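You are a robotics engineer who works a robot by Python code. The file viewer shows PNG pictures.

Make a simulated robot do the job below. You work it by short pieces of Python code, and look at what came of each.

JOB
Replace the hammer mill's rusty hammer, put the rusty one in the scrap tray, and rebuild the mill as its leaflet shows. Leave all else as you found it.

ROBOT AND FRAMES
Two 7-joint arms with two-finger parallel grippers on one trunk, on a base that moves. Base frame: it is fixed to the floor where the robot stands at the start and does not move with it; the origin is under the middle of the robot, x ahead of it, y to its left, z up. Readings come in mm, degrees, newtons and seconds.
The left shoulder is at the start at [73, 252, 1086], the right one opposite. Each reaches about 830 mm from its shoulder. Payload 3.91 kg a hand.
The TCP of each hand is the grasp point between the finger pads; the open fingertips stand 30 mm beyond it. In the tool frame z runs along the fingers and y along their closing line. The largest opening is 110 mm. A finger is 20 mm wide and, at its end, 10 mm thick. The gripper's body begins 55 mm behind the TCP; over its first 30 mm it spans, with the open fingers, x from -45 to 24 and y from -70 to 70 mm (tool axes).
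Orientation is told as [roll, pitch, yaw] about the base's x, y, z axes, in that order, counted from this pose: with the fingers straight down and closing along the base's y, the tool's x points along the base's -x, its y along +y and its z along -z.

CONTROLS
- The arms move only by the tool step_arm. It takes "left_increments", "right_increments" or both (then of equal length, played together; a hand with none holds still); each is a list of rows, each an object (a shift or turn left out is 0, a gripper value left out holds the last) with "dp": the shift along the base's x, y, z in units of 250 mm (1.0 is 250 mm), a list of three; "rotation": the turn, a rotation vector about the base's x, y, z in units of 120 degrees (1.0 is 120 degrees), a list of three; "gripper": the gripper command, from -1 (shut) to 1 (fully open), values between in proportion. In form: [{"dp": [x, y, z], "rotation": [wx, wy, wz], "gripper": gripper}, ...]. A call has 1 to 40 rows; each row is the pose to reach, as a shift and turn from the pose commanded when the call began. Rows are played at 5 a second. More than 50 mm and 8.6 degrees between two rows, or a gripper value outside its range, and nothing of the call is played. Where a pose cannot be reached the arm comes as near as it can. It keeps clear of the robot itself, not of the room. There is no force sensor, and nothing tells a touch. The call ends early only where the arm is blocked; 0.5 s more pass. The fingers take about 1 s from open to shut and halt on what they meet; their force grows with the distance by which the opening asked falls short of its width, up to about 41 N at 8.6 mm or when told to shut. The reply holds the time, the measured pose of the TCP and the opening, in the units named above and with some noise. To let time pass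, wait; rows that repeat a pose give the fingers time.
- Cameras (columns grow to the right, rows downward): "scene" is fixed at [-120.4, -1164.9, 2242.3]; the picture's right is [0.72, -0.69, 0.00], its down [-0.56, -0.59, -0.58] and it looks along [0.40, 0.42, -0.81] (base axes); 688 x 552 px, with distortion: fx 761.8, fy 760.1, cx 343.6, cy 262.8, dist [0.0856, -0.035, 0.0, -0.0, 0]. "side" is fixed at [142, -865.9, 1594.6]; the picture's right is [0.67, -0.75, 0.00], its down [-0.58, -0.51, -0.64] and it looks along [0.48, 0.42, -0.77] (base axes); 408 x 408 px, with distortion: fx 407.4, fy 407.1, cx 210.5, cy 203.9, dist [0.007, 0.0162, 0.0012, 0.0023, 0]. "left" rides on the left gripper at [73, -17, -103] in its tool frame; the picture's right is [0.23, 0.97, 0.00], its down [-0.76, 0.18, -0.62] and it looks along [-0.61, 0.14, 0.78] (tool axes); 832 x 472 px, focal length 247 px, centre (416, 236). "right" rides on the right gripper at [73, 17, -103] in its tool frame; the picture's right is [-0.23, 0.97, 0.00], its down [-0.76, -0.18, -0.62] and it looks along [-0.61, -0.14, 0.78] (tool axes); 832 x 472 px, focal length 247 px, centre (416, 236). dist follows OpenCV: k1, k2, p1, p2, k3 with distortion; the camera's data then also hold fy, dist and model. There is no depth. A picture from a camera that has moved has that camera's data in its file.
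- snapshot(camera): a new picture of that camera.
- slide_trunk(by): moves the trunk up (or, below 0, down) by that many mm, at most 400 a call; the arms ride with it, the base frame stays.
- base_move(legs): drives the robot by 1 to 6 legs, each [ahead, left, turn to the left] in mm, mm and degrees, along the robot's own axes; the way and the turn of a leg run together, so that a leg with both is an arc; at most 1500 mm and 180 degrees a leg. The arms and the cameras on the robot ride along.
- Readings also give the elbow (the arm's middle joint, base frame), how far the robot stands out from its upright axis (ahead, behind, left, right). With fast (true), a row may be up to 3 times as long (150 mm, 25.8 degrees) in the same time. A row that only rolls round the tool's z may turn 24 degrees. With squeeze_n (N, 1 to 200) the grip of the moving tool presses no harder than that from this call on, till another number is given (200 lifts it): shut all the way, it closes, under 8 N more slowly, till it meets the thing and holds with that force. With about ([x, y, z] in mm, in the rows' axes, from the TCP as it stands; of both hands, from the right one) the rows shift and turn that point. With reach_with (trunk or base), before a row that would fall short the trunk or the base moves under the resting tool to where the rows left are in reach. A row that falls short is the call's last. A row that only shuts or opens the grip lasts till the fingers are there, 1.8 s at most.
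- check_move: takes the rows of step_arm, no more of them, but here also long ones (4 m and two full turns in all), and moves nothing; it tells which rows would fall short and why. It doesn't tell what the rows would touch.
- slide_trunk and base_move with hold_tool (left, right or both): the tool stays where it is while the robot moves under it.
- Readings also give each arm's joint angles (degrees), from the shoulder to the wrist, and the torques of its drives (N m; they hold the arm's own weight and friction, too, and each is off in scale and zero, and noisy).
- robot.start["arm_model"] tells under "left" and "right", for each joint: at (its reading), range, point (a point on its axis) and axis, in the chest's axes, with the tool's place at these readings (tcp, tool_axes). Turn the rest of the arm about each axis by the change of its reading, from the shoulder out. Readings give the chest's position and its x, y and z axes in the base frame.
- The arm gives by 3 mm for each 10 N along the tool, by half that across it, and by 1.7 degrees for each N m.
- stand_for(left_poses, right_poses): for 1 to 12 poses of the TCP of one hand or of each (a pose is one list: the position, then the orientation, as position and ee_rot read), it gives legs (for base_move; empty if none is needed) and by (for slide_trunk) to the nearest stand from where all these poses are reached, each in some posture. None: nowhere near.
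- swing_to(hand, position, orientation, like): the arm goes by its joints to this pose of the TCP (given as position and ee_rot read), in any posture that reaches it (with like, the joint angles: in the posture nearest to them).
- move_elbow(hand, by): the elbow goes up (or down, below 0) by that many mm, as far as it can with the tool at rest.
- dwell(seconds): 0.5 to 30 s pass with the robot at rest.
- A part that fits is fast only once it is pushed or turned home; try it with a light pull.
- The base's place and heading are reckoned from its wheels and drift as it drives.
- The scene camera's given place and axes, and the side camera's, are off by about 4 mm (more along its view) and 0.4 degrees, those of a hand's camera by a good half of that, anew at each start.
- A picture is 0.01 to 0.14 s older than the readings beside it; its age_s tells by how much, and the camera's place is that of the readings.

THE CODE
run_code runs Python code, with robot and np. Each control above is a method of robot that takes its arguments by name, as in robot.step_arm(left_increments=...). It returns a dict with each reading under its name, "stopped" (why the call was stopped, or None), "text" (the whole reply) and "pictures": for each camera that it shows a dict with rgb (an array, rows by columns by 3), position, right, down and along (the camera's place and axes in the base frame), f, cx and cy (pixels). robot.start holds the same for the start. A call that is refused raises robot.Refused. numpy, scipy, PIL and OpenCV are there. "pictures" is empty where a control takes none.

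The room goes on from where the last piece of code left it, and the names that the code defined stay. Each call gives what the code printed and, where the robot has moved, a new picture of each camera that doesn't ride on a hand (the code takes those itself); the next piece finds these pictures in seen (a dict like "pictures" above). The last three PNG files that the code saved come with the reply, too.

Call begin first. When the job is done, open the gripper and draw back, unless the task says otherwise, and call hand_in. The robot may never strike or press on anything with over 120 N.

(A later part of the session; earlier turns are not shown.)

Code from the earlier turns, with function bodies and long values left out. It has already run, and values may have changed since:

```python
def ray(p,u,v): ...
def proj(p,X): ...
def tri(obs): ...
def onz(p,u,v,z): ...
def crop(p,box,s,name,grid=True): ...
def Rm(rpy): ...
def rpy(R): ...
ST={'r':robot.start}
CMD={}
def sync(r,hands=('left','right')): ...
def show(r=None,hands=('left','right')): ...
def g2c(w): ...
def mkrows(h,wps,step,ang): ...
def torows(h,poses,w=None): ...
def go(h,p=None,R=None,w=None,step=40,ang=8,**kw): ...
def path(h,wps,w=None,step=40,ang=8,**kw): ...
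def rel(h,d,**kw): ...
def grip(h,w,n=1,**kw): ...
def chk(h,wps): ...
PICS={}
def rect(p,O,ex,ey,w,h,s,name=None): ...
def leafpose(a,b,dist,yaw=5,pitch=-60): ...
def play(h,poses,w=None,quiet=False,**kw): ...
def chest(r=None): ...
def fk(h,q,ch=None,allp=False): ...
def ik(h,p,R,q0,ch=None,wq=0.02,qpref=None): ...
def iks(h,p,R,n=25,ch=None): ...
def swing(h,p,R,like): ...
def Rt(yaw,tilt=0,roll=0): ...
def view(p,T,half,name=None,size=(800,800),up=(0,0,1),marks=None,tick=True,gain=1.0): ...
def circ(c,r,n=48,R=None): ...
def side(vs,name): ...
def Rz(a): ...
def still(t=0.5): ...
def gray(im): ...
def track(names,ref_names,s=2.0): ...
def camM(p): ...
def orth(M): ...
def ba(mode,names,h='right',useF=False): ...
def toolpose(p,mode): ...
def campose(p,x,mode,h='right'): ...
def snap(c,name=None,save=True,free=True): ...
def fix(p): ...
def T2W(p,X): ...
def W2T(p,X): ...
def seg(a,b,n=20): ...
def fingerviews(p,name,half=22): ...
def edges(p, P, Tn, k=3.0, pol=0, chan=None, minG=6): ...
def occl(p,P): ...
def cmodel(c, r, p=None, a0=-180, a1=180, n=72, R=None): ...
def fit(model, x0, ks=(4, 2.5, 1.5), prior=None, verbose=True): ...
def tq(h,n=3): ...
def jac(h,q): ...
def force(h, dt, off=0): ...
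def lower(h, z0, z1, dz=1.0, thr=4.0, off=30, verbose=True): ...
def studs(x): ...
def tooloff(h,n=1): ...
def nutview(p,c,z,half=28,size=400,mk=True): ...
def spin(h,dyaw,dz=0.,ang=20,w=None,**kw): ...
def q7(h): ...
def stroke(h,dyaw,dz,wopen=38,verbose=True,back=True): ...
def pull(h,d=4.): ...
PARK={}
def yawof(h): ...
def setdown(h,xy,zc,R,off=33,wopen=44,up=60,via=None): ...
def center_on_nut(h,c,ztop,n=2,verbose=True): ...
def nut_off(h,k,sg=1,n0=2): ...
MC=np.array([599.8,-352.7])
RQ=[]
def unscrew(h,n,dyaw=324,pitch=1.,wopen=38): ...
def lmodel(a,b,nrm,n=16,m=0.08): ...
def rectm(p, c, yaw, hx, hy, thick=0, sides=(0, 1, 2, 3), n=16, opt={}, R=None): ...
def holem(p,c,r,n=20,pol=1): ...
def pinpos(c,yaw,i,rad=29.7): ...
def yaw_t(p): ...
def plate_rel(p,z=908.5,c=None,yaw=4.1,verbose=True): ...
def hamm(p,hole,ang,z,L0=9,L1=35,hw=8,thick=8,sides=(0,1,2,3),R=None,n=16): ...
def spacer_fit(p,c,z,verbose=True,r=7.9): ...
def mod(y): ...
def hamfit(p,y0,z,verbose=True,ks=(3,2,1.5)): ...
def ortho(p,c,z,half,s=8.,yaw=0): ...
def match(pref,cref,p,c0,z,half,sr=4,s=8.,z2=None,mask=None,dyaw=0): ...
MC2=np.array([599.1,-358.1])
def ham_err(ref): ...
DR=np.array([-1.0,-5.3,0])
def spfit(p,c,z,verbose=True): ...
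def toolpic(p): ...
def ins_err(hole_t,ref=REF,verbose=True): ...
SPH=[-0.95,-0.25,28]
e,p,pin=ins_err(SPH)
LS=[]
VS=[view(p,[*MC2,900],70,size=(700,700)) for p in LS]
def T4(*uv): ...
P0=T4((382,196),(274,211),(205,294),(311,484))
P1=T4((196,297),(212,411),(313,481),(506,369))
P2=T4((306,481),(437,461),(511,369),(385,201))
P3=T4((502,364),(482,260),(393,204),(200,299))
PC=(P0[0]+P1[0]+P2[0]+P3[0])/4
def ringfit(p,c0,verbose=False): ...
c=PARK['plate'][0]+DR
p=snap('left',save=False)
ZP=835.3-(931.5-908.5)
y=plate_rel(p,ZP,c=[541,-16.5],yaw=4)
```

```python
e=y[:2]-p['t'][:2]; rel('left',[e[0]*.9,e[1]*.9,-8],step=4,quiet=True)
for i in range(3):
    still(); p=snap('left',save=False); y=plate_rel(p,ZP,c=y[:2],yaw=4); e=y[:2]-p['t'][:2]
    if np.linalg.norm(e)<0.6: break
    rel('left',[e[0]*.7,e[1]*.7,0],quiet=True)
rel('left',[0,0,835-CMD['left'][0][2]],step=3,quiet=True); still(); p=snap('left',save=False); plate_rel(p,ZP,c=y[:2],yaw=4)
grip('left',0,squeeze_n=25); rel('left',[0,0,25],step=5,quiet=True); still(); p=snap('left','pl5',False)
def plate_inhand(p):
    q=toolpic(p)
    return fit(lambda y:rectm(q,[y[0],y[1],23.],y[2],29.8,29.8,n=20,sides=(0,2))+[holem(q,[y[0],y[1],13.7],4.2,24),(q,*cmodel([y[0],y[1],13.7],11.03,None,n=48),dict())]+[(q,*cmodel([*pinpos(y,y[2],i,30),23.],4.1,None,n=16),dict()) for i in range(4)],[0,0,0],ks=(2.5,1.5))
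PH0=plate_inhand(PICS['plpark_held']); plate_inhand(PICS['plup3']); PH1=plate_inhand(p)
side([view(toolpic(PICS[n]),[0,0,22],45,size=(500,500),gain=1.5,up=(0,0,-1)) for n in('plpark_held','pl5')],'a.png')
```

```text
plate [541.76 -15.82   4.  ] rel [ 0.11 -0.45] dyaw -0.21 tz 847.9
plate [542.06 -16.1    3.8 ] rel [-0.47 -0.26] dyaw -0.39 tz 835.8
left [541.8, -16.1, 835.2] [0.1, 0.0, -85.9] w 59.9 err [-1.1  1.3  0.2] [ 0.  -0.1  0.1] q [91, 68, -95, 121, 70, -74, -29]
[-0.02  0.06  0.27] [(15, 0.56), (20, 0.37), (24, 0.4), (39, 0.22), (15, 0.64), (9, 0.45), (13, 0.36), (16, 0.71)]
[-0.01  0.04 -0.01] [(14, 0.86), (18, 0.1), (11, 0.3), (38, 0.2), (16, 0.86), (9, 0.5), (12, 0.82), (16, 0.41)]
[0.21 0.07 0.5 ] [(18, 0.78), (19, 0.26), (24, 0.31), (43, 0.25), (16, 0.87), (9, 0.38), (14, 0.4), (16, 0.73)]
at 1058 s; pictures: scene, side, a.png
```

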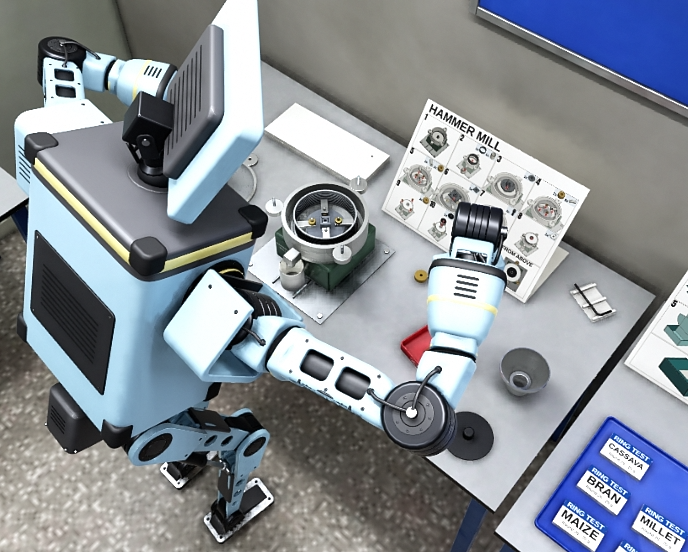

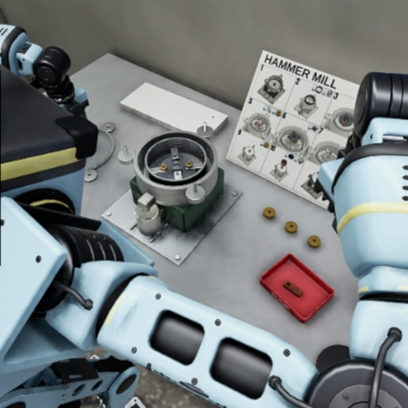

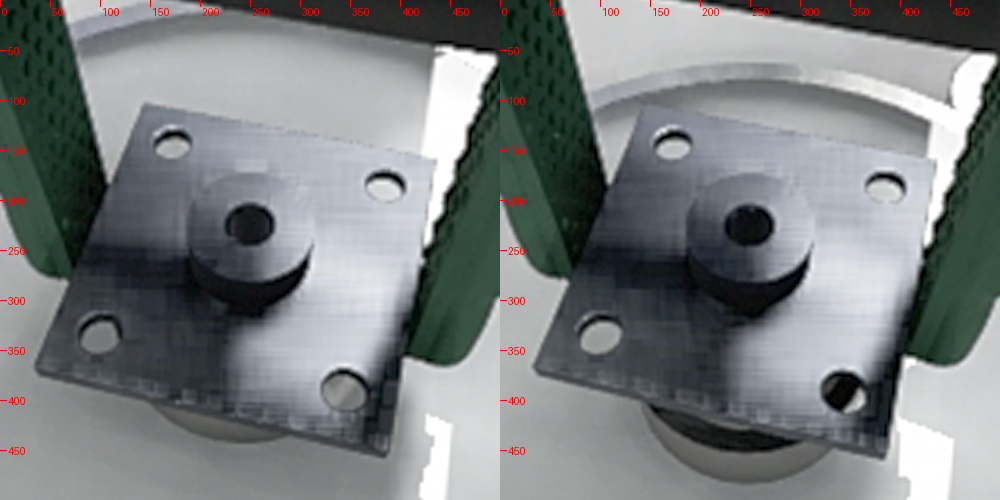

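```python
path('left',[([*CMD['left'][0][:2],1020],None),([MC2[0]-.3,MC2[1]-.8,1020],Rt(-85.4,0)),([MC2[0]-.3,MC2[1]-.8,965],None)],step=22,quiet=True)
go('left',[MC2[0]-.3,MC2[1]-.8,942],step=5,quiet=True)
for i in range(4):
    still(); p=snap('left',save=False); y=ringfit(p,MC2); e=y[:2]+[0.15,-0.2]-p['t'][:2]; print(y.round(2),'err',e.round(2),p['t'].round(1),rpy(p['Rt']).round(2))
    if np.linalg.norm(e)<0.5: break
    rel('left',[e[0]*.7,e[1]*.7,0],quiet=True)
side([view(toolpic(q),[0,0,26],55,size=(700,700),gain=1.7,up=(0,0,-1)) for q in(PICS['plup3'],p)],'a.png')
```

```text
[ 598.86 -357.73   70.54   73.54] err [ 0.06 -0.77] [ 598.9 -357.2  943.4] [  0.13   0.11 -85.2 ]
[ 598.51 -357.72   69.77   73.51] err [-0.13 -0.53] [ 598.8 -357.4  943.5] [  0.08   0.11 -85.14]
[ 598.61 -357.76   69.83   73.51] err [-0.08 -0.57] [ 598.8 -357.4  943.5] [  0.08   0.11 -85.13]
[ 599.06 -357.62   70.03   73.44] err [ 0.32 -0.42] [ 598.9 -357.4  943.9] [  0.1    0.13 -85.13]
at 1068 s; pictures: scene, side, a.png
```

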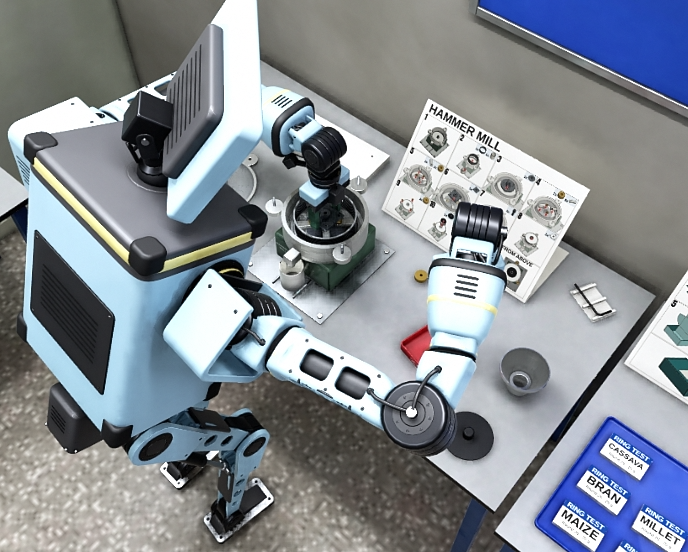

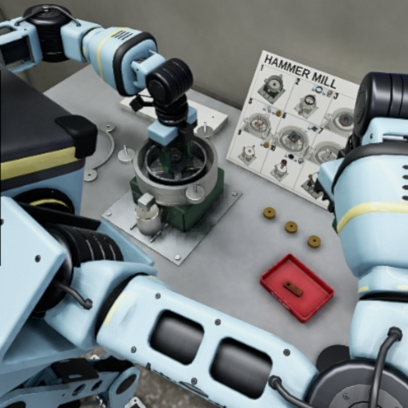

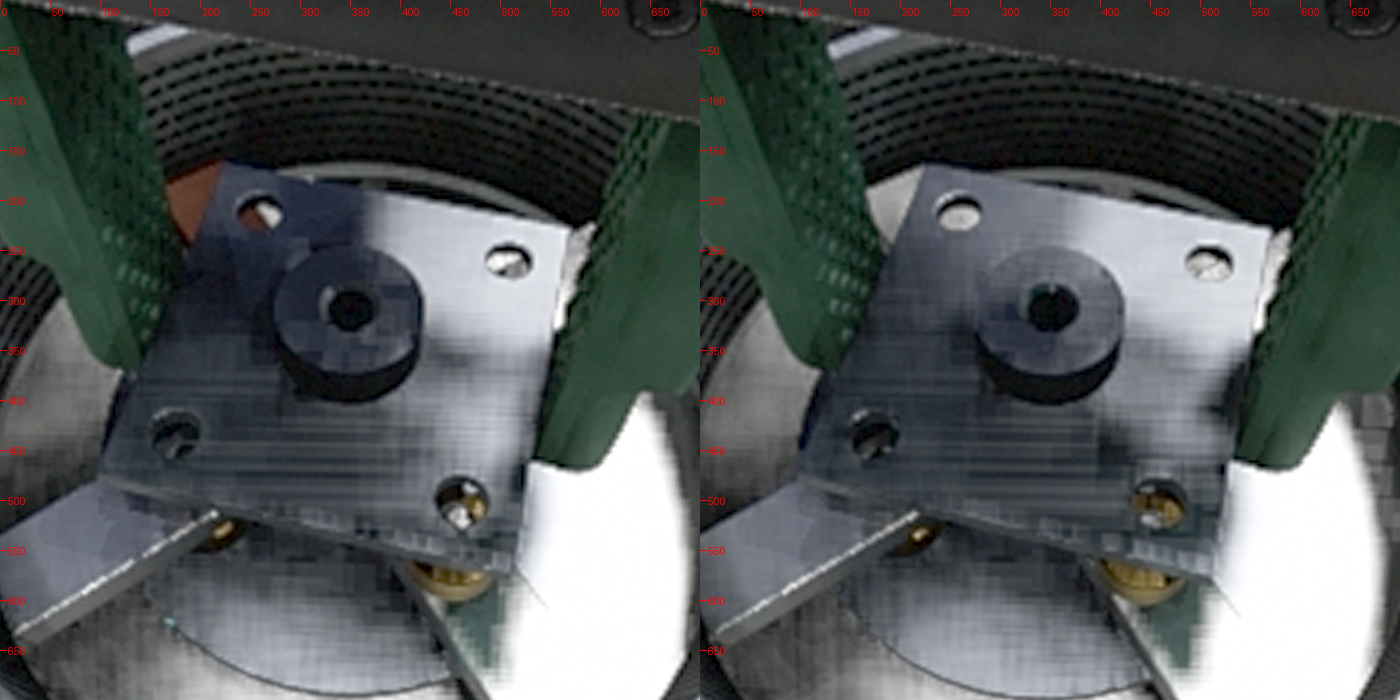

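```python
rel('left',[0,0.5,-2],quiet=True)
for i in range(3):
    still(); p=snap('left',save=False); y=ringfit(p,MC2); e=y[:2]+[0.15,-0.1]-p['t'][:2]; print(y.round(2),'err',e.round(2),p['t'].round(1),rpy(p['Rt']).round(2))
    if np.linalg.norm(e)<0.7: break
    rel('left',[e[0]*.5,e[1]*.5,0],quiet=True)
zz,F=lower('left',939.5,924,dz=1.0,thr=6,off=27)
p=snap('left',save=False); print(p['t'])
side([view(toolpic(q),[0,0,26],55,size=(700,700),gain=1.7,up=(0,0,-1)) for q in(PICS['plg1'],p)],'a.png')
```

```text
[ 598.   -357.94   70.44   73.54] err [-1.75  1.63] [ 599.9 -359.7  941.1] [  0.12   0.14 -85.1 ]
[ 599.3  -357.51   70.5    73.54] err [ 0.9  -0.51] [ 598.6 -357.1  942.2] [  0.12   0.08 -85.15]
[ 599.19 -357.42   70.51   73.53] err [ 0.85 -0.32] [ 598.5 -357.2  942.2] [  0.12   0.08 -85.16]
(938.5, 939.0, [-0.0, 0.2, 0.2])
(937.5, 938.6, [-0.1, 0.3, 0.5])
(936.5, 937.2, [-0.0, 0.2, 0.2])
(935.5, 937.0, [0.0, 0.5, 0.4])
(934.5, 934.2, [0.0, 0.2, 0.5])
(933.5, 935.0, [-0.0, 0.3, 0.3])
(932.5, 935.0, [0.0, -0.0, -0.0])
(931.5, 934.2, [-0.3, 0.3, 1.3])
(930.5, 932.3, [-0.1, -0.0, 0.7])
(929.5, 931.8, [-0.0, 0.3, 0.9])
(928.5, 930.5, [0.1, 0.4, 1.9])
(927.5, 930.5, [-0.1, 0.6, 3.6])
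(926.5, 930.5, [1.3, -0.9, 4.4])
(925.5, 930.5, [-0.1, 1.2, 8.3])
[ 599.25213571 -358.39931356  930.33624837]
at 1087 s; pictures: scene, side, a.png
```

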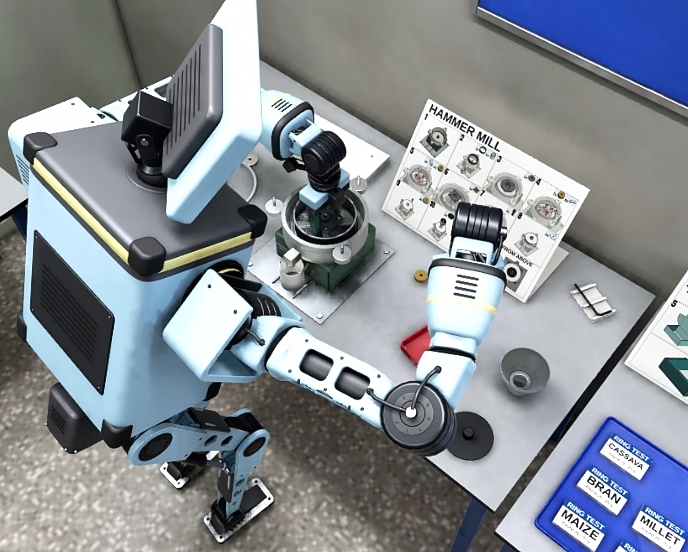

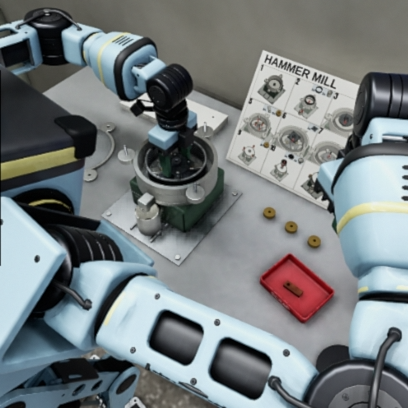

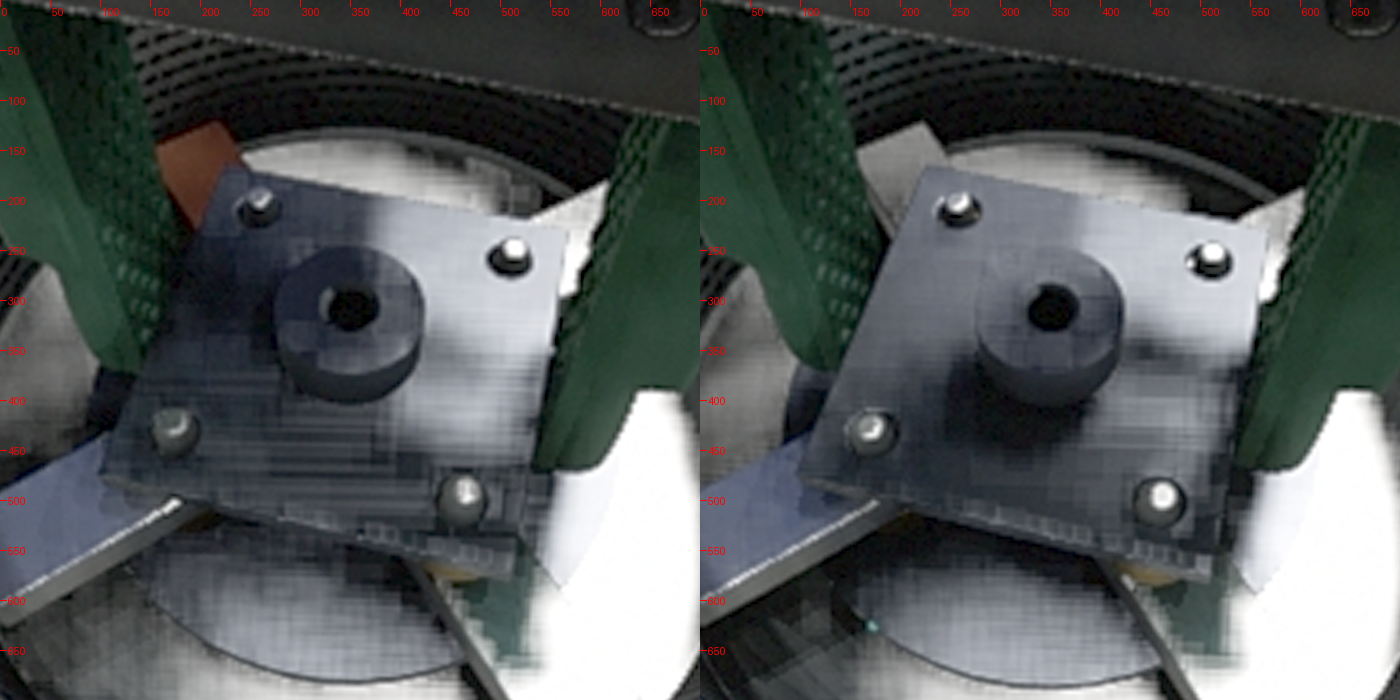

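```python
rel('left',[0,0,3],quiet=True); grip('left',72,quiet=True); rel('left',[0,0,40],step=6,quiet=True); still(); p=snap('left',save=False); yl=plate_rel(p,c=MC2,yaw=4.6)
path('left',[([*CMD['left'][0][:2],1020],None),([600,-170,1030],Rt(-90,20)),([590,-205,1005],Rt(-90,42))],w=110,step=25,quiet=True)
path('right',[([580,-560,1060],Rt(80,0)),([MC2[0]+1,MC2[1],1030],Rt(90,0))],step=25)
spin('right',q7('right')+160,quiet=True)
go('right',[MC2[0]+1,MC2[1],985],step=8); still(); p=snap('right','scr3',False); s=snap('left','scr3l',False)
y=plate_rel(p,c=MC2,yaw=4.6); plate_rel(PICS['scr2'],c=MC); plate_rel(PICS['scr1'],c=MC); plate_rel(PICS['scr0'],c=MC)
side([view(toolpic(q),[0,0,42],22,size=(500,600),gain=1.8,up=(0,0,-1)) for q in(PICS['scr2'],p)],'a.png')
view(s,[*MC2,935],30,'b.png',size=(600,700),gain=1.8,marks=[seg([*MC2,918],[*MC2,960],15)]);
```

```text
plate [ 599.63 -357.38    4.71] rel [0.48 1.14] dyaw -0.04 tz 968.8
right [602.0, -356.0, 1028.6] [-0.2, 0.3, 89.7] w 8.1 err [ 1.9  2.1 -1.4] [-0.3 -0.2 -0.3] q [128, 16, -102, 100, 104, -81, -8]
right [600.8, -356.0, 984.5] [0.1, 0.1, -118.2] w 8.1 err [ 0.7  2.1 -0.5] [ 0.  -0.1 -0. ] q [118, 16, -97, 101, 94, -84, -158]
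plate [ 599.2  -358.33    5.04] rel [-1.89 -2.53] dyaw 33.21 tz 985.2
plate [ 599.68 -353.1     4.55] rel [1.14 0.26] dyaw 29.92 tz 977.9
plate [ 599.56 -353.43    4.48] rel [1.52 0.47] dyaw 29.88 tz 971.0
plate [ 600.19 -353.04    4.53] rel [0.2  0.73] dyaw 29.96 tz 958.2
at 1102 s; pictures: scene, side, a.png, b.png
```

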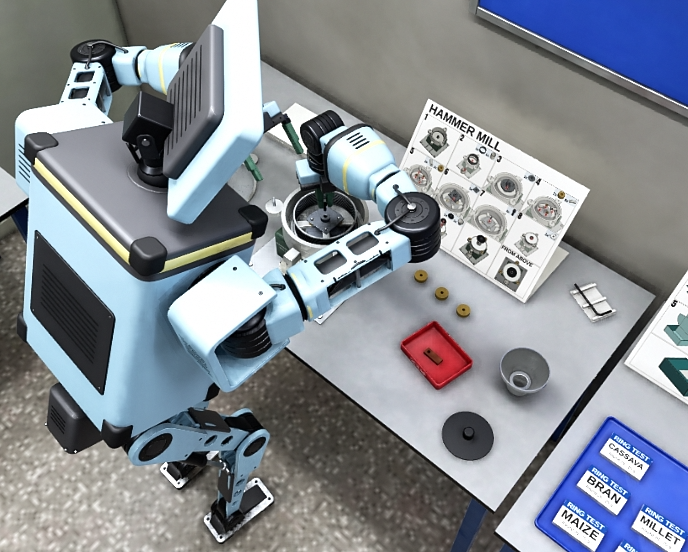

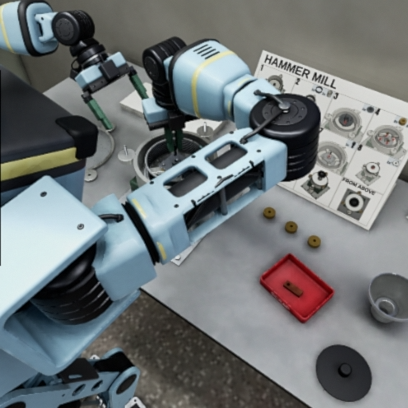

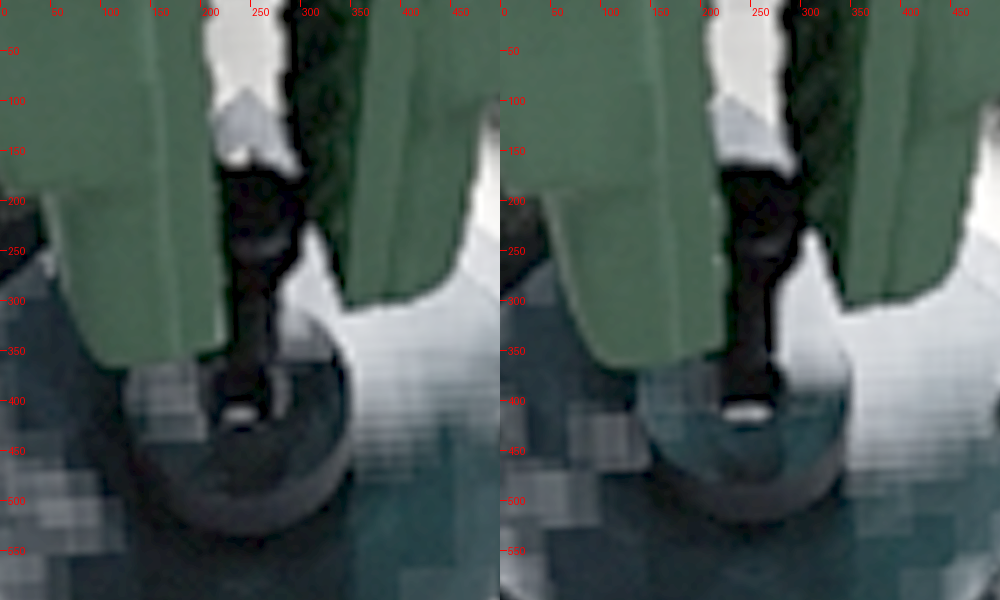

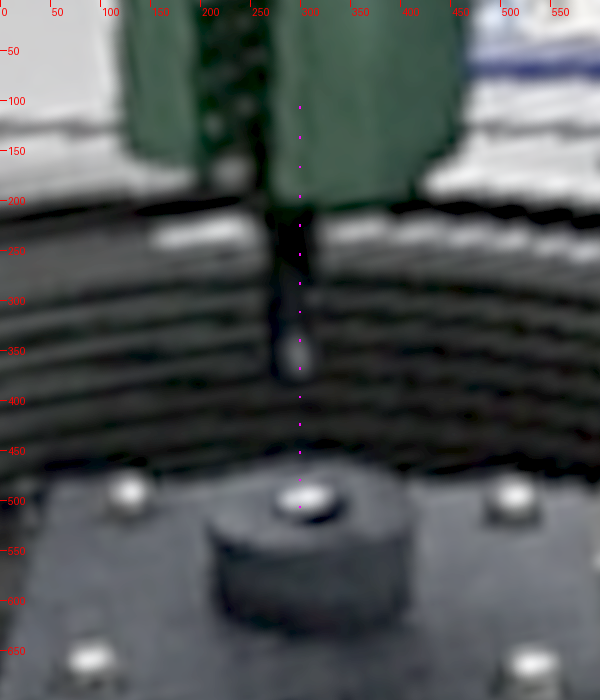

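```python
rel('right',[-2.1,-2.8,-11],step=3,quiet=True)
for i in range(4):
    still(); p=snap('right',save=False); y=plate_rel(p,c=MC2,yaw=4.6); e=y[:2]-p['t'][:2]-[0.4,0.5]
    if np.linalg.norm(e)<0.6: break
    rel('right',[e[0]*.6,e[1]*.6,0],quiet=True)
s=snap('left',save=False)
side([view(toolpic(q),[0,0,42],22,size=(500,600),gain=1.8,up=(0,0,-1)) for q in(PICS['scr1'],p)],'a.png')
view(s,[*MC2,925],22,'b.png',size=(600,700),gain=2,marks=[seg([*MC2,918],[*MC2,960],15)]);
```

```text
plate [ 599.38 -358.59    4.67] rel [0.91 1.09] dyaw 32.83 tz 972.9
plate [ 599.42 -358.56    4.54] rel [0.89 1.07] dyaw 32.69 tz 972.9
plate [ 599.28 -358.6     4.92] rel [-0.07  0.01] dyaw 33.1 tz 973.5
plate [ 598.65 -359.43    4.72] rel [0.16 0.15] dyaw 32.89 tz 974.1
at 1106 s; pictures: scene, side, a.png, b.png
```

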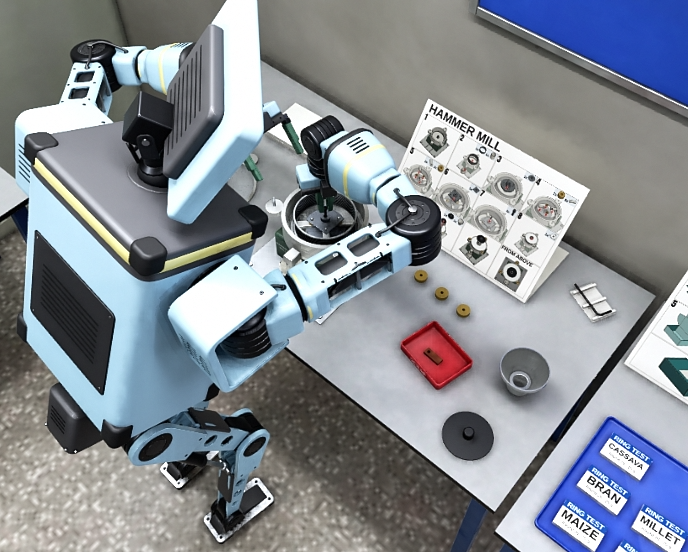

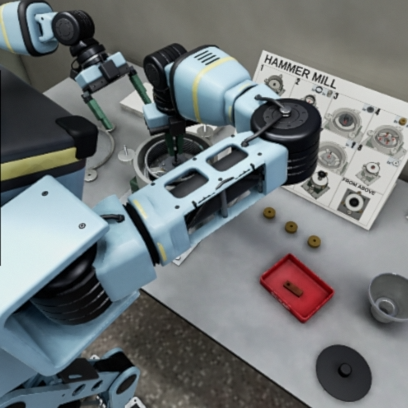

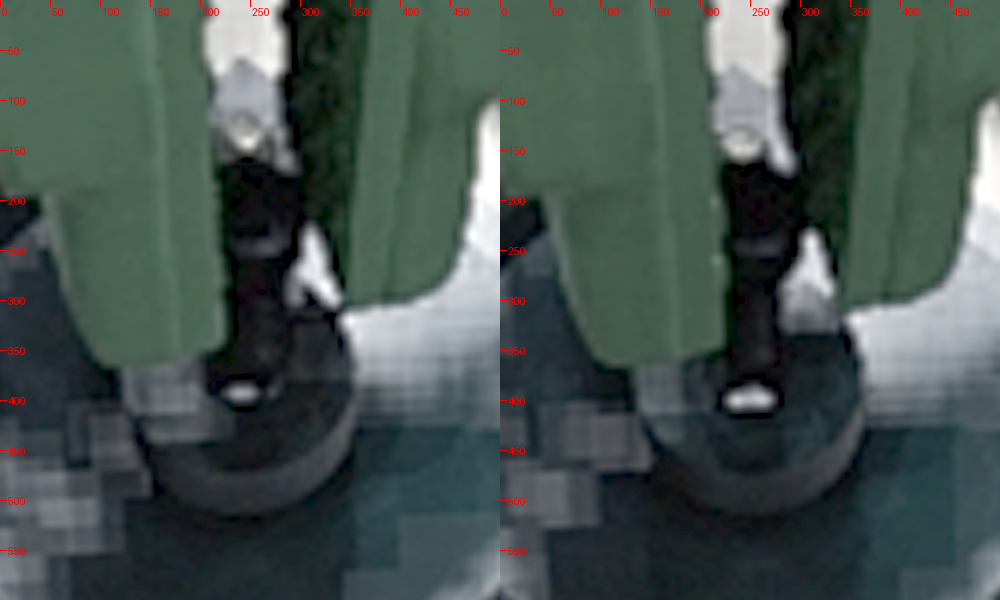

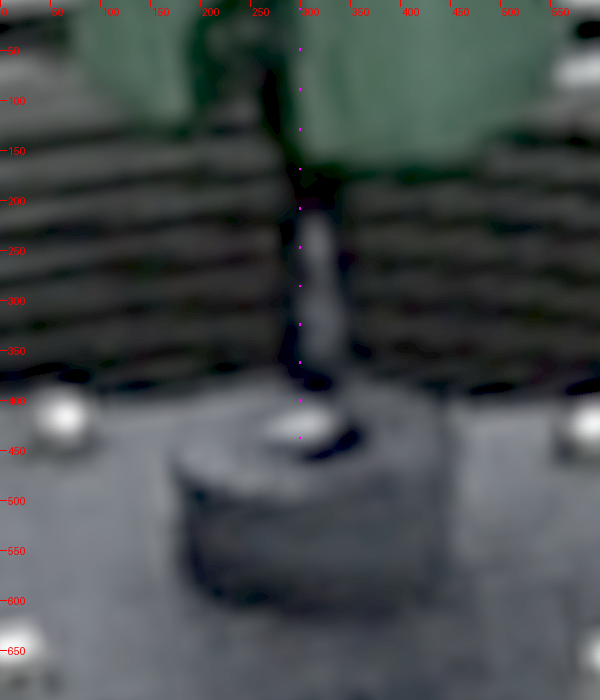

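```python
zz,F=lower('right',972,948,dz=1.0,thr=3.5,off=50)
s=snap('left',save=False); p=snap('right',save=False); plate_rel(p,c=MC2,yaw=4.6)
view(s,[*MC2,925],22,'b.png',size=(600,600),gain=2,marks=[seg([*MC2,918],[*MC2,960],15)]);
```

```text
(971.0, 972.6, [-0.1, -0.1, 0.3])
(970.0, 971.2, [-0.1, -0.1, 0.3])
(969.0, 970.1, [-0.1, -0.2, 0.4])
(968.0, 970.1, [-0.2, 0.1, 0.5])
(967.0, 968.5, [0.0, -0.1, 0.4])
(966.0, 967.1, [0.2, 0.2, 0.2])
(965.0, 966.0, [0.1, -0.2, 0.3])
(964.0, 963.6, [-0.1, -0.1, 0.6])
(963.0, 963.4, [-0.1, -0.0, 0.2])
(962.0, 961.7, [-0.1, 0.1, 0.2])
(961.0, 961.2, [-0.0, -0.2, 0.3])
(960.0, 959.5, [-0.1, 0.2, 0.1])
(959.0, 958.5, [0.0, -0.1, 0.3])
(958.0, 958.0, [0.0, -0.1, 0.2])
(957.0, 955.5, [-0.3, 2.9, -0.1])
(956.0, 955.5, [-0.1, 3.0, -0.1])
(955.0, 955.5, [-2.0, 2.9, 0.7])
(954.0, 956.4, [-2.7, 1.7, 4.3])
plate [ 598.33 -359.01    4.87] rel [ 0.08 -0.2 ] dyaw 32.96 tz 956.0
at 1126 s; pictures: scene, side, b.png
```

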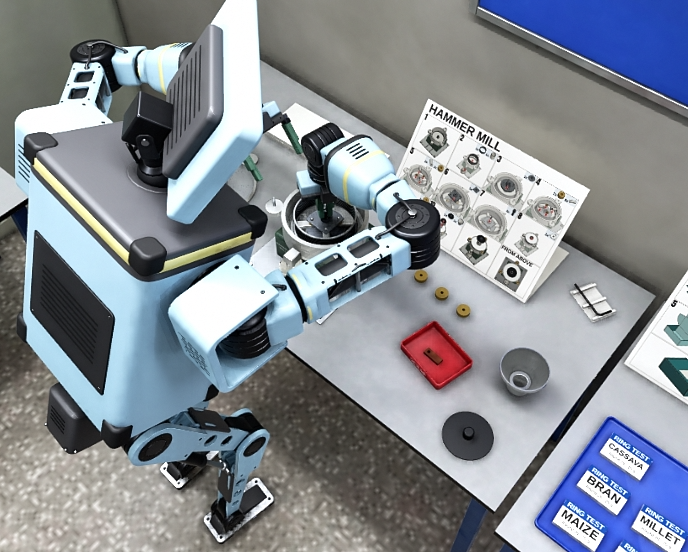

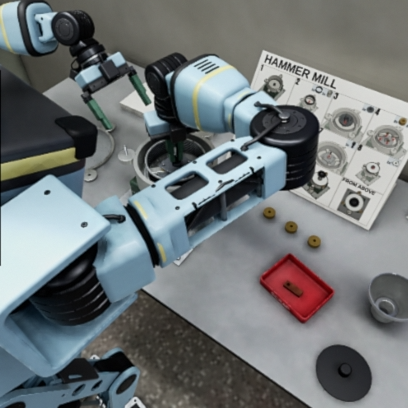

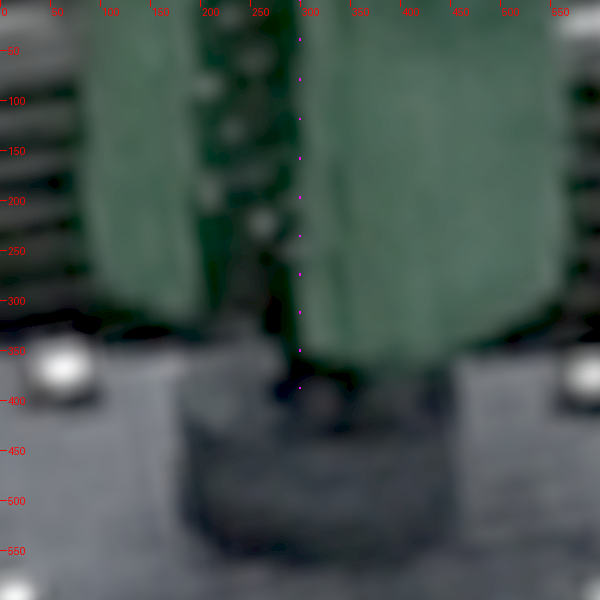

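```python
def cw(h,dyaw,dz,parts=1,ang=18):
    out=[]
    for i in range(parts):
        r=spin(h,-dyaw/parts,dz/parts,ang=ang,quiet=True)
        lag=(rpy(Rm(r[h+'_ee_rot']))[2]-yawof(h)+180)%360-180
        out.append((round(r[h+'_joint torques'][6],2),round(lag,1),r[h+'_position'][2],r[h+'_width']))
    return out
print(cw('right',318,-0.9,3),q7('right'))
print('pull',pull('right',4.5)); rel('right',[0,0,-3],step=2,quiet=True); print(CMD['right'][0])
```

```text
[(-0.01, np.float64(-0.1), 956.2, 7.7), (0.01, np.float64(0.2), 956.0, 7.7), (0.0, np.float64(0.4), 955.7, 7.7)] 159.4
pull (0.0, np.float64(-8.2))
[ 598.31770128 -360.49382387  954.6       ]
at 1133 s; pictures: scene, side
```

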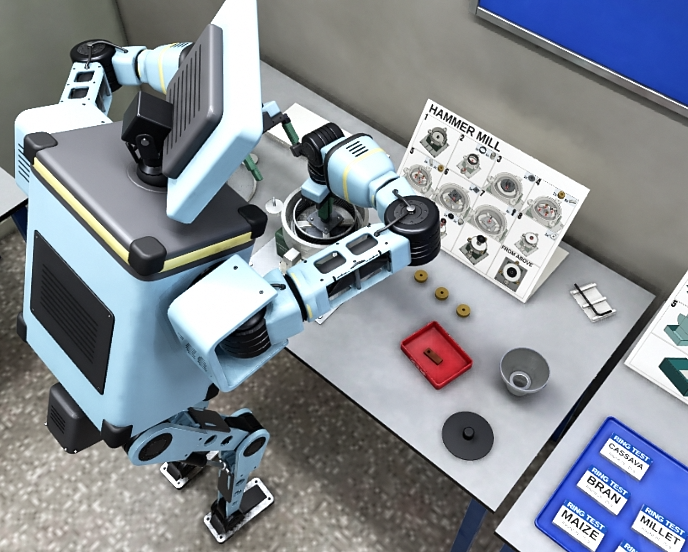

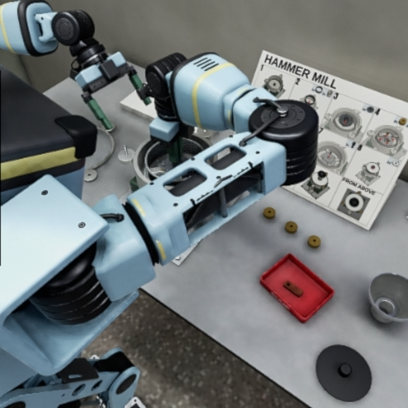

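```python
def regrip(h,wopen,dyaw=318,center=None):
    grip(h,wopen,quiet=True); spin(h,dyaw,0,ang=23.5,quiet=True)
    if center: center()
    grip(h,0,quiet=True)
def cen():
    still(); p=snap('right',save=False)
    y=fit(lambda y:rectm(p,[y[0],y[1],908.5],y[2],29.8,29.8,n=24),[*MC2,ST.get('pa',4.6)],ks=(3,2,1.5),verbose=False); e=y[:2]-p['t'][:2]; ST['pa']=y[2]
    print('plate',y.round(1),'rel',e.round(1),'tz',p['t'][2].round(1))
    if np.linalg.norm(e)>0.8: rel('right',[e[0]*.5,e[1]*.5,0],quiet=True)
for i in range(4):
    regrip('right',19,center=cen); o=cw('right',318,-0.88,3); print(CMD['right'][0][2].round(1),[tuple(map(float,x)) for x in o])
```

```text
plate [ 598.9 -358.8    5. ] rel [-0.1  1.5] tz 953.9
953.7 [(0.0, -0.1, 952.9, 8.5), (-0.07, -0.0, 955.0, 8.4), (-0.01, -0.1, 953.1, 8.4)]
plate [ 598.9 -358.6    4.6] rel [-0.4  0.7] tz 953.1
952.8 [(-0.01, -0.0, 954.2, 8.3), (0.01, -0.1, 952.8, 8.3), (-0.08, -0.1, 954.1, 8.3)]
plate [ 598.7 -358.8    4.9] rel [-1.   0.6] tz 952.9
952.0 [(0.0, -0.2, 953.3, 7.7), (-0.09, -0.2, 953.1, 7.7), (0.0, -0.1, 952.8, 7.7)]
plate [ 599.6 -359.2    4.8] rel [ 0.3 -0.4] tz 951.9
951.1 [(-0.1, -0.1, 951.6, 7.4), (-0.05, -0.3, 951.3, 7.5), (-0.01, -0.1, 951.0, 7.5)]
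at 1176 s; pictures: scene, side
```

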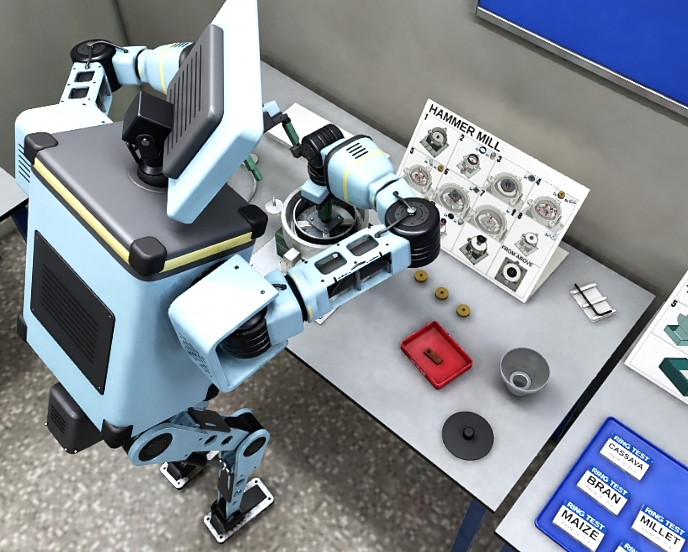

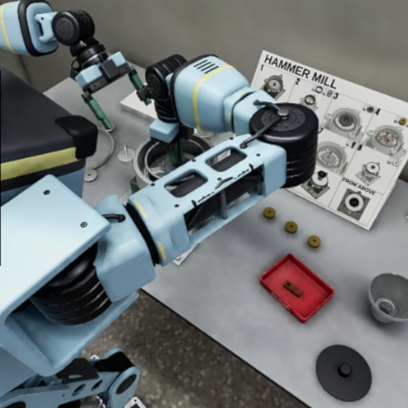

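```python
grip('right',19,quiet=True); rel('right',[0,0,10],step=5,quiet=True); spin('right',q7('right')+7,quiet=True)
def headview(name='a.png'):
    go('right',[*CMD['right'][0][:2],965],w=50,step=8,quiet=True); still(); p=snap('right',save=False); s=snap('left',save=False)
    y=fit(lambda y:rectm(p,[y[0],y[1],908.5],y[2],29.8,29.8,n=24),[*MC2,ST.get('pa',4.6)],ks=(3,2,1.5)); ST['pa']=y[2]
    side([view(RQ[2],[600.11,-352.55,920],14,size=(400,400),gain=1.8),view(p,[*y[:2],920],14,size=(400,400),gain=1.8),view(s,[*MC2,920],16,size=(400,400),gain=2)],name); return p,s
p,s=headview()
```

```text
[ 598.07 -357.97    4.92] [(24, 0.27), (17, 0.28), (13, 0.22), (24, 0.08)]
at 1181 s; pictures: scene, side, a.png
```

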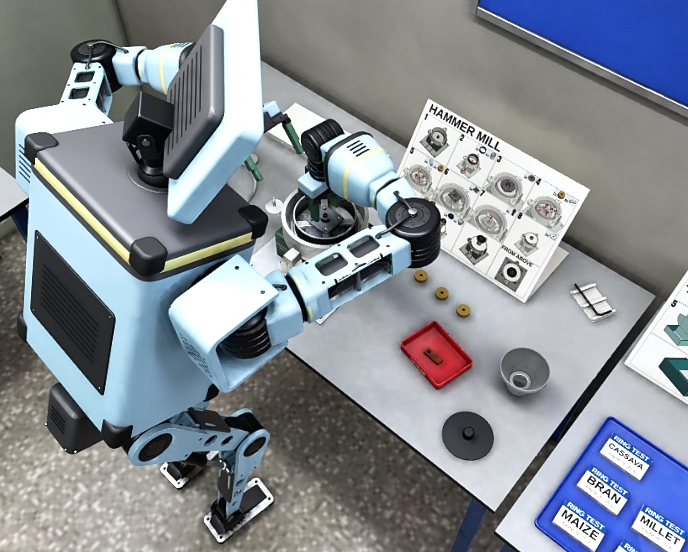

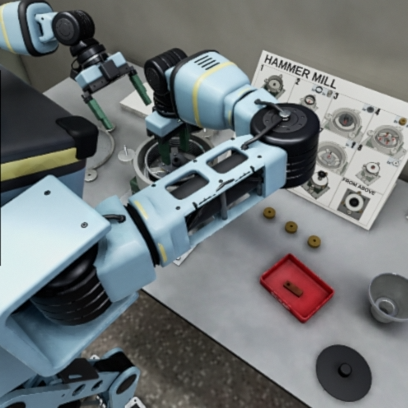

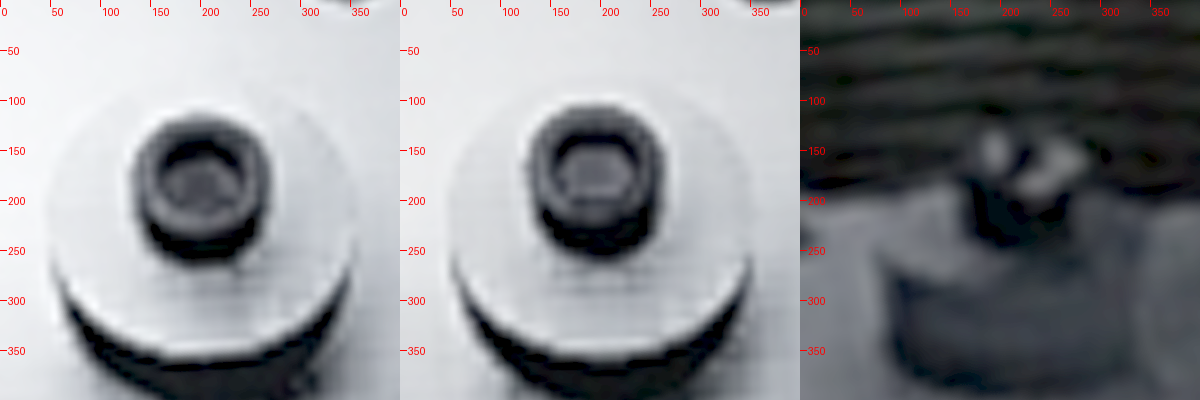

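```python
grip('right',19,quiet=True); spin('right',q7('right')+160,ang=23,quiet=True)
go('right',[*CMD['right'][0][:2],950.3],step=4,quiet=True); cen(); grip('right',0,quiet=True)
def cwfine(h,n,part,dz,stop=0.12,plate=True):
    for i in range(n):
        o=cw(h,part,dz,1,ang=10)[0]; txt=''
        if plate:
            p=snap(h,save=False); y=fit(lambda y:rectm(p,[y[0],y[1],908.5],y[2],29.8,29.8,n=24),[*MC2,ST.get('pa',4.6)],ks=(5,3,2,1.5),verbose=False); txt=round(y[2],1); ST['pa']=y[2]
        print(round(q7(h)),[float(x) for x in o],txt)
        if plate and abs(y[2]-4.8)>6: print('rotor turning'); return 'rotor'
        if o[0]>stop: return 'torque'
print(cwfine('right',8,39.5,-0.05))
```

```text
plate [ 599.8 -358.9    4.3] rel [1.1 0.1] tz 949.9
-120 [-0.09, -0.2, 950.8, 8.6] 4.7
-81 [-0.03, -0.3, 950.7, 8.6] 4.8
-41 [-0.02, -0.3, 950.6, 8.6] 4.5
-2 [-0.03, -0.0, 950.5, 8.2] 4.6
37 [0.02, -0.0, 950.6, 8.2] 4.2
76 [0.08, -0.0, 950.7, 8.2] 4.5
116 [0.04, 0.1, 949.9, 8.6] 4.7
156 [0.09, -0.0, 950.1, 8.5] 4.1
None
at 1197 s; pictures: scene, side
```

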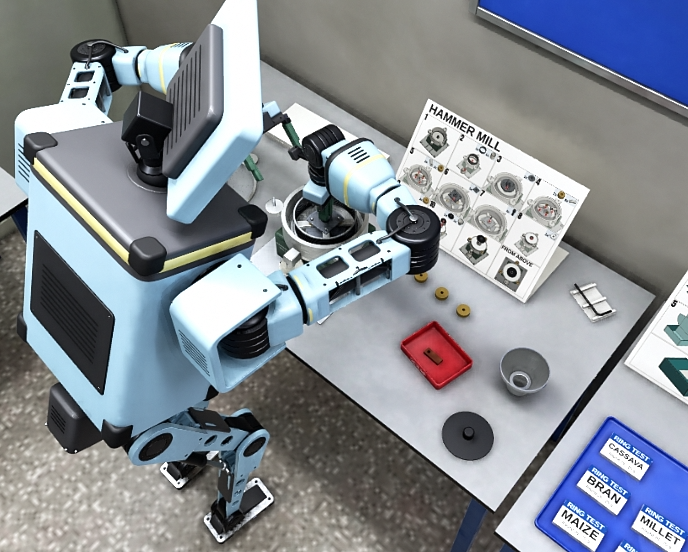

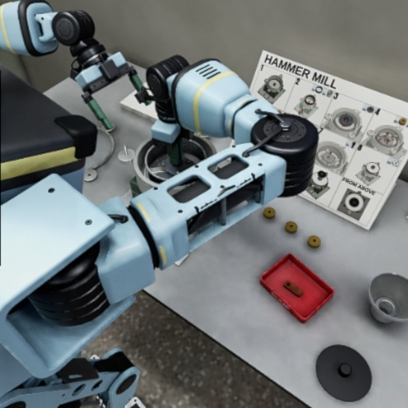

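```python
rel('right',[0,0,0.3],quiet=True); regrip('right',19,316,center=cen)
print(cwfine('right',12,26,0,stop=0.5))
```

```text
plate [ 598.8 -358.5    4.1] rel [-0.4 -0.4] tz 951.7
-134 [0.17, 0.3, 952.2, 8.0] 4.5
-108 [-0.1, 0.3, 951.9, 8.0] 4.4
-82 [0.15, 0.1, 951.7, 7.7] 4.4
-56 [0.12, 0.2, 950.2, 8.1] 4.3
-30 [-0.06, -0.1, 950.0, 8.0] 4.2
-4 [0.1, 0.4, 950.8, 8.1] 4.3
22 [0.03, -0.0, 950.8, 8.3] 4.3
48 [0.1, 0.2, 950.8, 7.5] 4.2
74 [0.09, 0.3, 950.8, 8.5] 4.1
100 [-0.06, -0.3, 950.7, 7.9] 4.3
126 [0.15, 0.4, 950.7, 7.9] 4.1
152 [0.05, -0.0, 950.7, 8.5] 4.1
None
at 1215 s; pictures: scene, side
```

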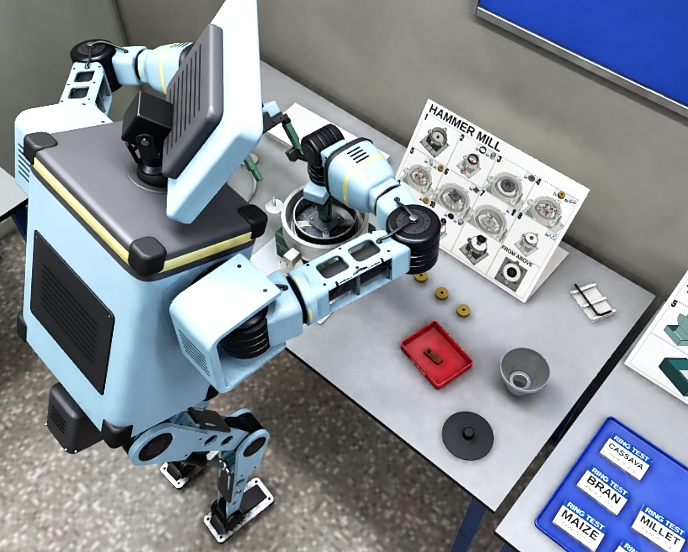

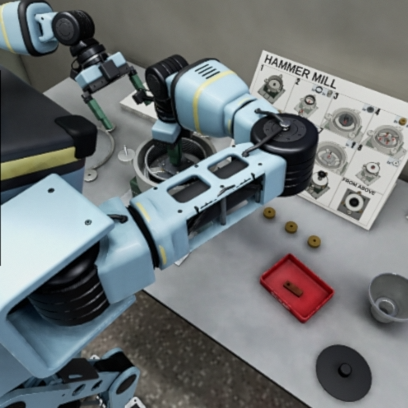

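```python
grip('right',19,quiet=True); rel('right',[0,0,10],step=5,quiet=True); spin('right',q7('right')+7,quiet=True)
p,s=headview(); PICS['head_finger']=p
k0,k1=PICS['key0'],PICS['key1']; VK=[view(q,[930,-870,800],80,size=(650,650)) for q in(k0,k1)]
def TK(a,b): return tri([(VK[0],*a),(VK[1],*b)])
print('tipA',TK((124,305),(149,277))); print('tipB',TK((500,297),(519,329))); print('bend',TK((477,376),(453,400)))
print('rib1',TK((164,363),(170,338)),TK((248,237),(297,230))); print('rib2',TK((315,394),(297,392)),TK((381,262),(419,276))); print('rib3',TK((459,427),(424,448)),TK((509,285),(538,322)))
print('base corners',TK((130,381),(141,351)),TK((474,456),(434,481)))
```

```text
[ 598.85 -357.81    4.31] [(24, 0.32), (19, 0.43), (13, 0.16), (23, 0.06)]
tipA (array([ 942.9, -819.2,  797.6]), [[0.1, 1.1], [0.1, -1.0]])
tipB (array([ 946. , -916.2,  795.6]), [[0.0, 0.4], [0.1, -0.4]])
bend (array([ 911.2, -905.1,  798.3]), [[-0.0, -0.0], [-0.0, 0.0]])
rib1 (array([ 927.6, -829.9,  790.7]), [[0.0, 1.0], [0.1, -1.0]]) (array([ 977.7, -850. ,  795.3]), [[0.0, 0.2], [0.0, -0.2]])
rib2 (array([ 914.1, -867. ,  791.1]), [[0.0, 1.0], [0.2, -0.9]]) (array([ 967.5, -886.8,  792.7]), [[0.0, 0.6], [0.1, -0.7]])
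rib3 (array([ 902.5, -900.3,  790.2]), [[0.0, 0.2], [0.0, -0.2]]) (array([ 954.8, -920.3,  792.7]), [[0.1, 1.7], [0.2, -1.8]])
base corners (array([ 930. , -820.5,  783.1]), [[0.0, 1.3], [0.2, -1.2]]) (array([ 898.3, -903.7,  784.6]), [[0.0, 0.7], [0.1, -0.7]])
at 1219 s; pictures: scene, side, a.png
```

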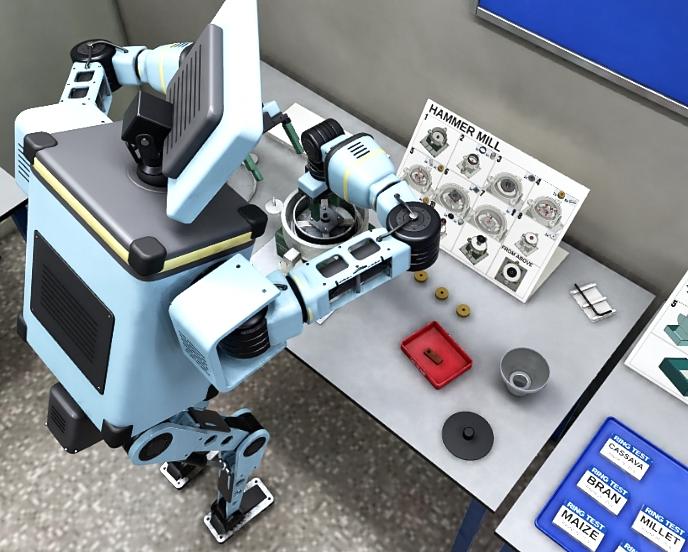

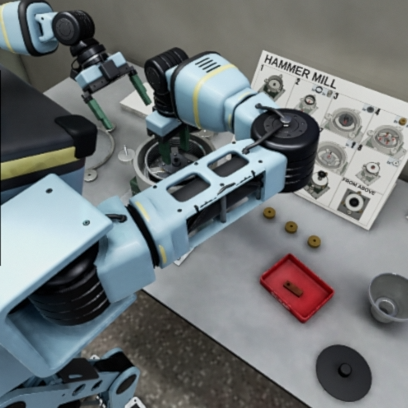

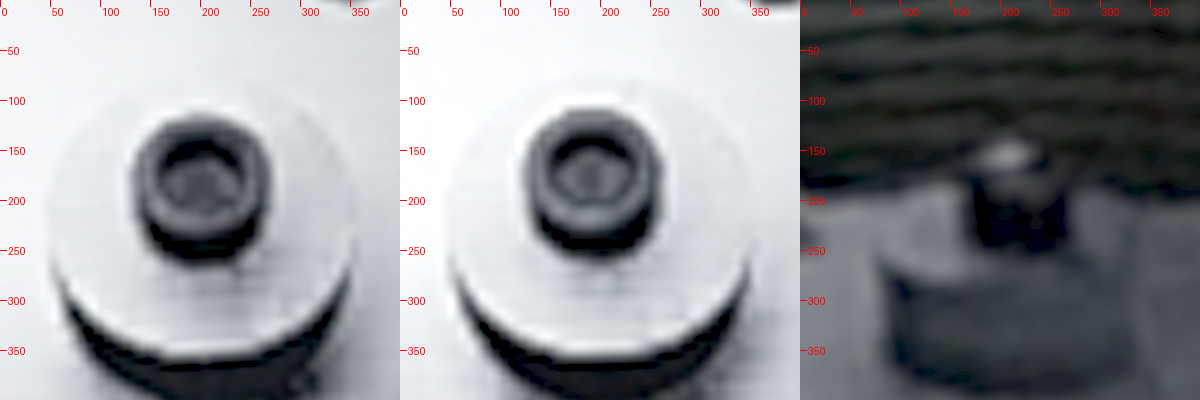

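```python
rel('right',[0,0,80],step=15,quiet=True)
go('left',[540,-40,1170],Rt(-30,0),step=25,quiet=True)
go('right',[580,-600,1150],Rt(70,0),step=25,w=30,quiet=True)
r=robot.base_move(legs=[[0,-230,0]]); sync(r); print(r['stopped'],r['robot x, y, heading'])
r=robot.slide_trunk(by=-70); sync(r); print(r['stopped'],r['chest position']); show()
r=robot.base_move(legs=[[95,0,0]]); sync(r); print(r['stopped'],r['robot x, y, heading'],r['chest position'],r['stands out']); show()
chk('right',[([900,-880,1000],Rt(70,0)),([930,-857,950],None),([930,-857,818],None)]);
```

```text
None [160.4, -560.4, -0.4]
None [208.2, -562.5, 1121.9]
left [537.7, -264.8, 1103.4] [0.1, -0.1, -30.1] w 109.8 q [127.8, 63.2, -64.4, 122.7, 113.0, -115.2, 36.1]
right [578.0, -825.8, 1081.1] [0.0, -0.1, 70.1] w 29.5 q [120.4, 52.9, -62.0, 116.5, 104.9, -115.3, -3.5]
None [253.1, -565.2, -0.6] [304.5, -564.1, 1121.7] [485.0, 299.0, 611.0, 577.0]
left [633.6, -268.3, 1101.8] [0.0, 0.0, -30.2] w 109.8 q [127.7, 63.2, -64.5, 122.7, 113.0, -115.2, 36.1]
right [674.7, -827.7, 1079.5] [0.1, -0.1, 70.1] w 29.5 q [120.3, 53.0, -62.0, 116.5, 104.8, -115.2, -3.6]
every row is in reach
at 1231 s; pictures: scene, side
```

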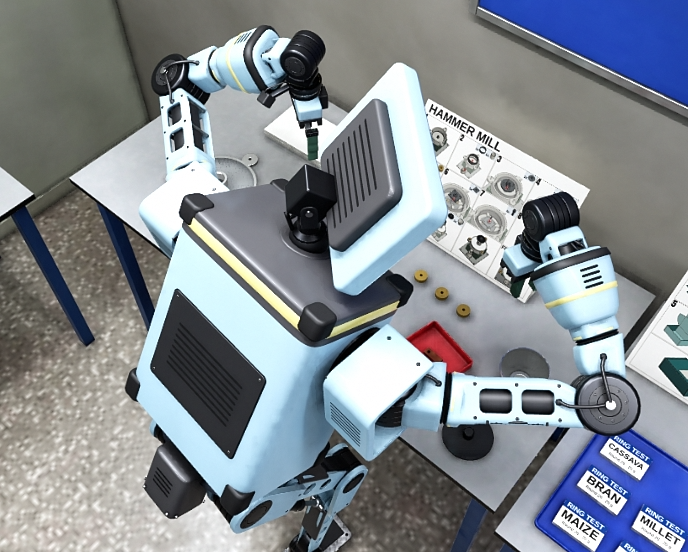

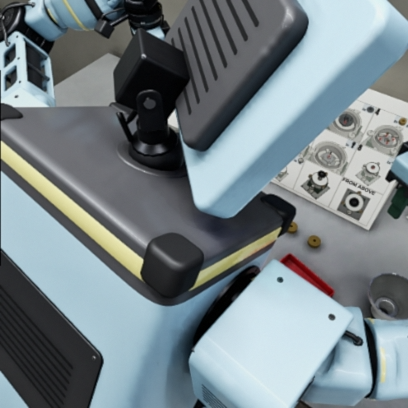

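```python
path('right',[([780,-900,1040],Rt(70,0)),([900,-905,940],None),([915,-895,885],None)],w=50,step=25); still(); a=snap('right','ka')
go('right',[925,-890,880],Rt(30,0),step=10); still(); b=snap('right','kb',False)
go('right',[915,-895,885],Rt(70,0),step=10,quiet=True)
VK=[view(q,[930,-870,795],70,size=(700,700),gain=1.2) for q in(a,b)]; side(VK,'a.png')
```

```text
right [913.3, -894.2, 885.4] [0.1, -0.1, 70.0] w 49.6 err [-1.7  0.8  0.4] [0.1 0.1 0. ] q [114, 32, -86, 53, 86, -88, -50]
right [923.3, -891.5, 880.3] [0.1, 0.0, 29.9] w 49.6 err [-1.7 -1.5  0.3] [ 0.1  0.  -0.1] q [112, 29, -84, 47, 84, -88, -12]
at 1239 s; pictures: scene, side, ka.png, a.png
```

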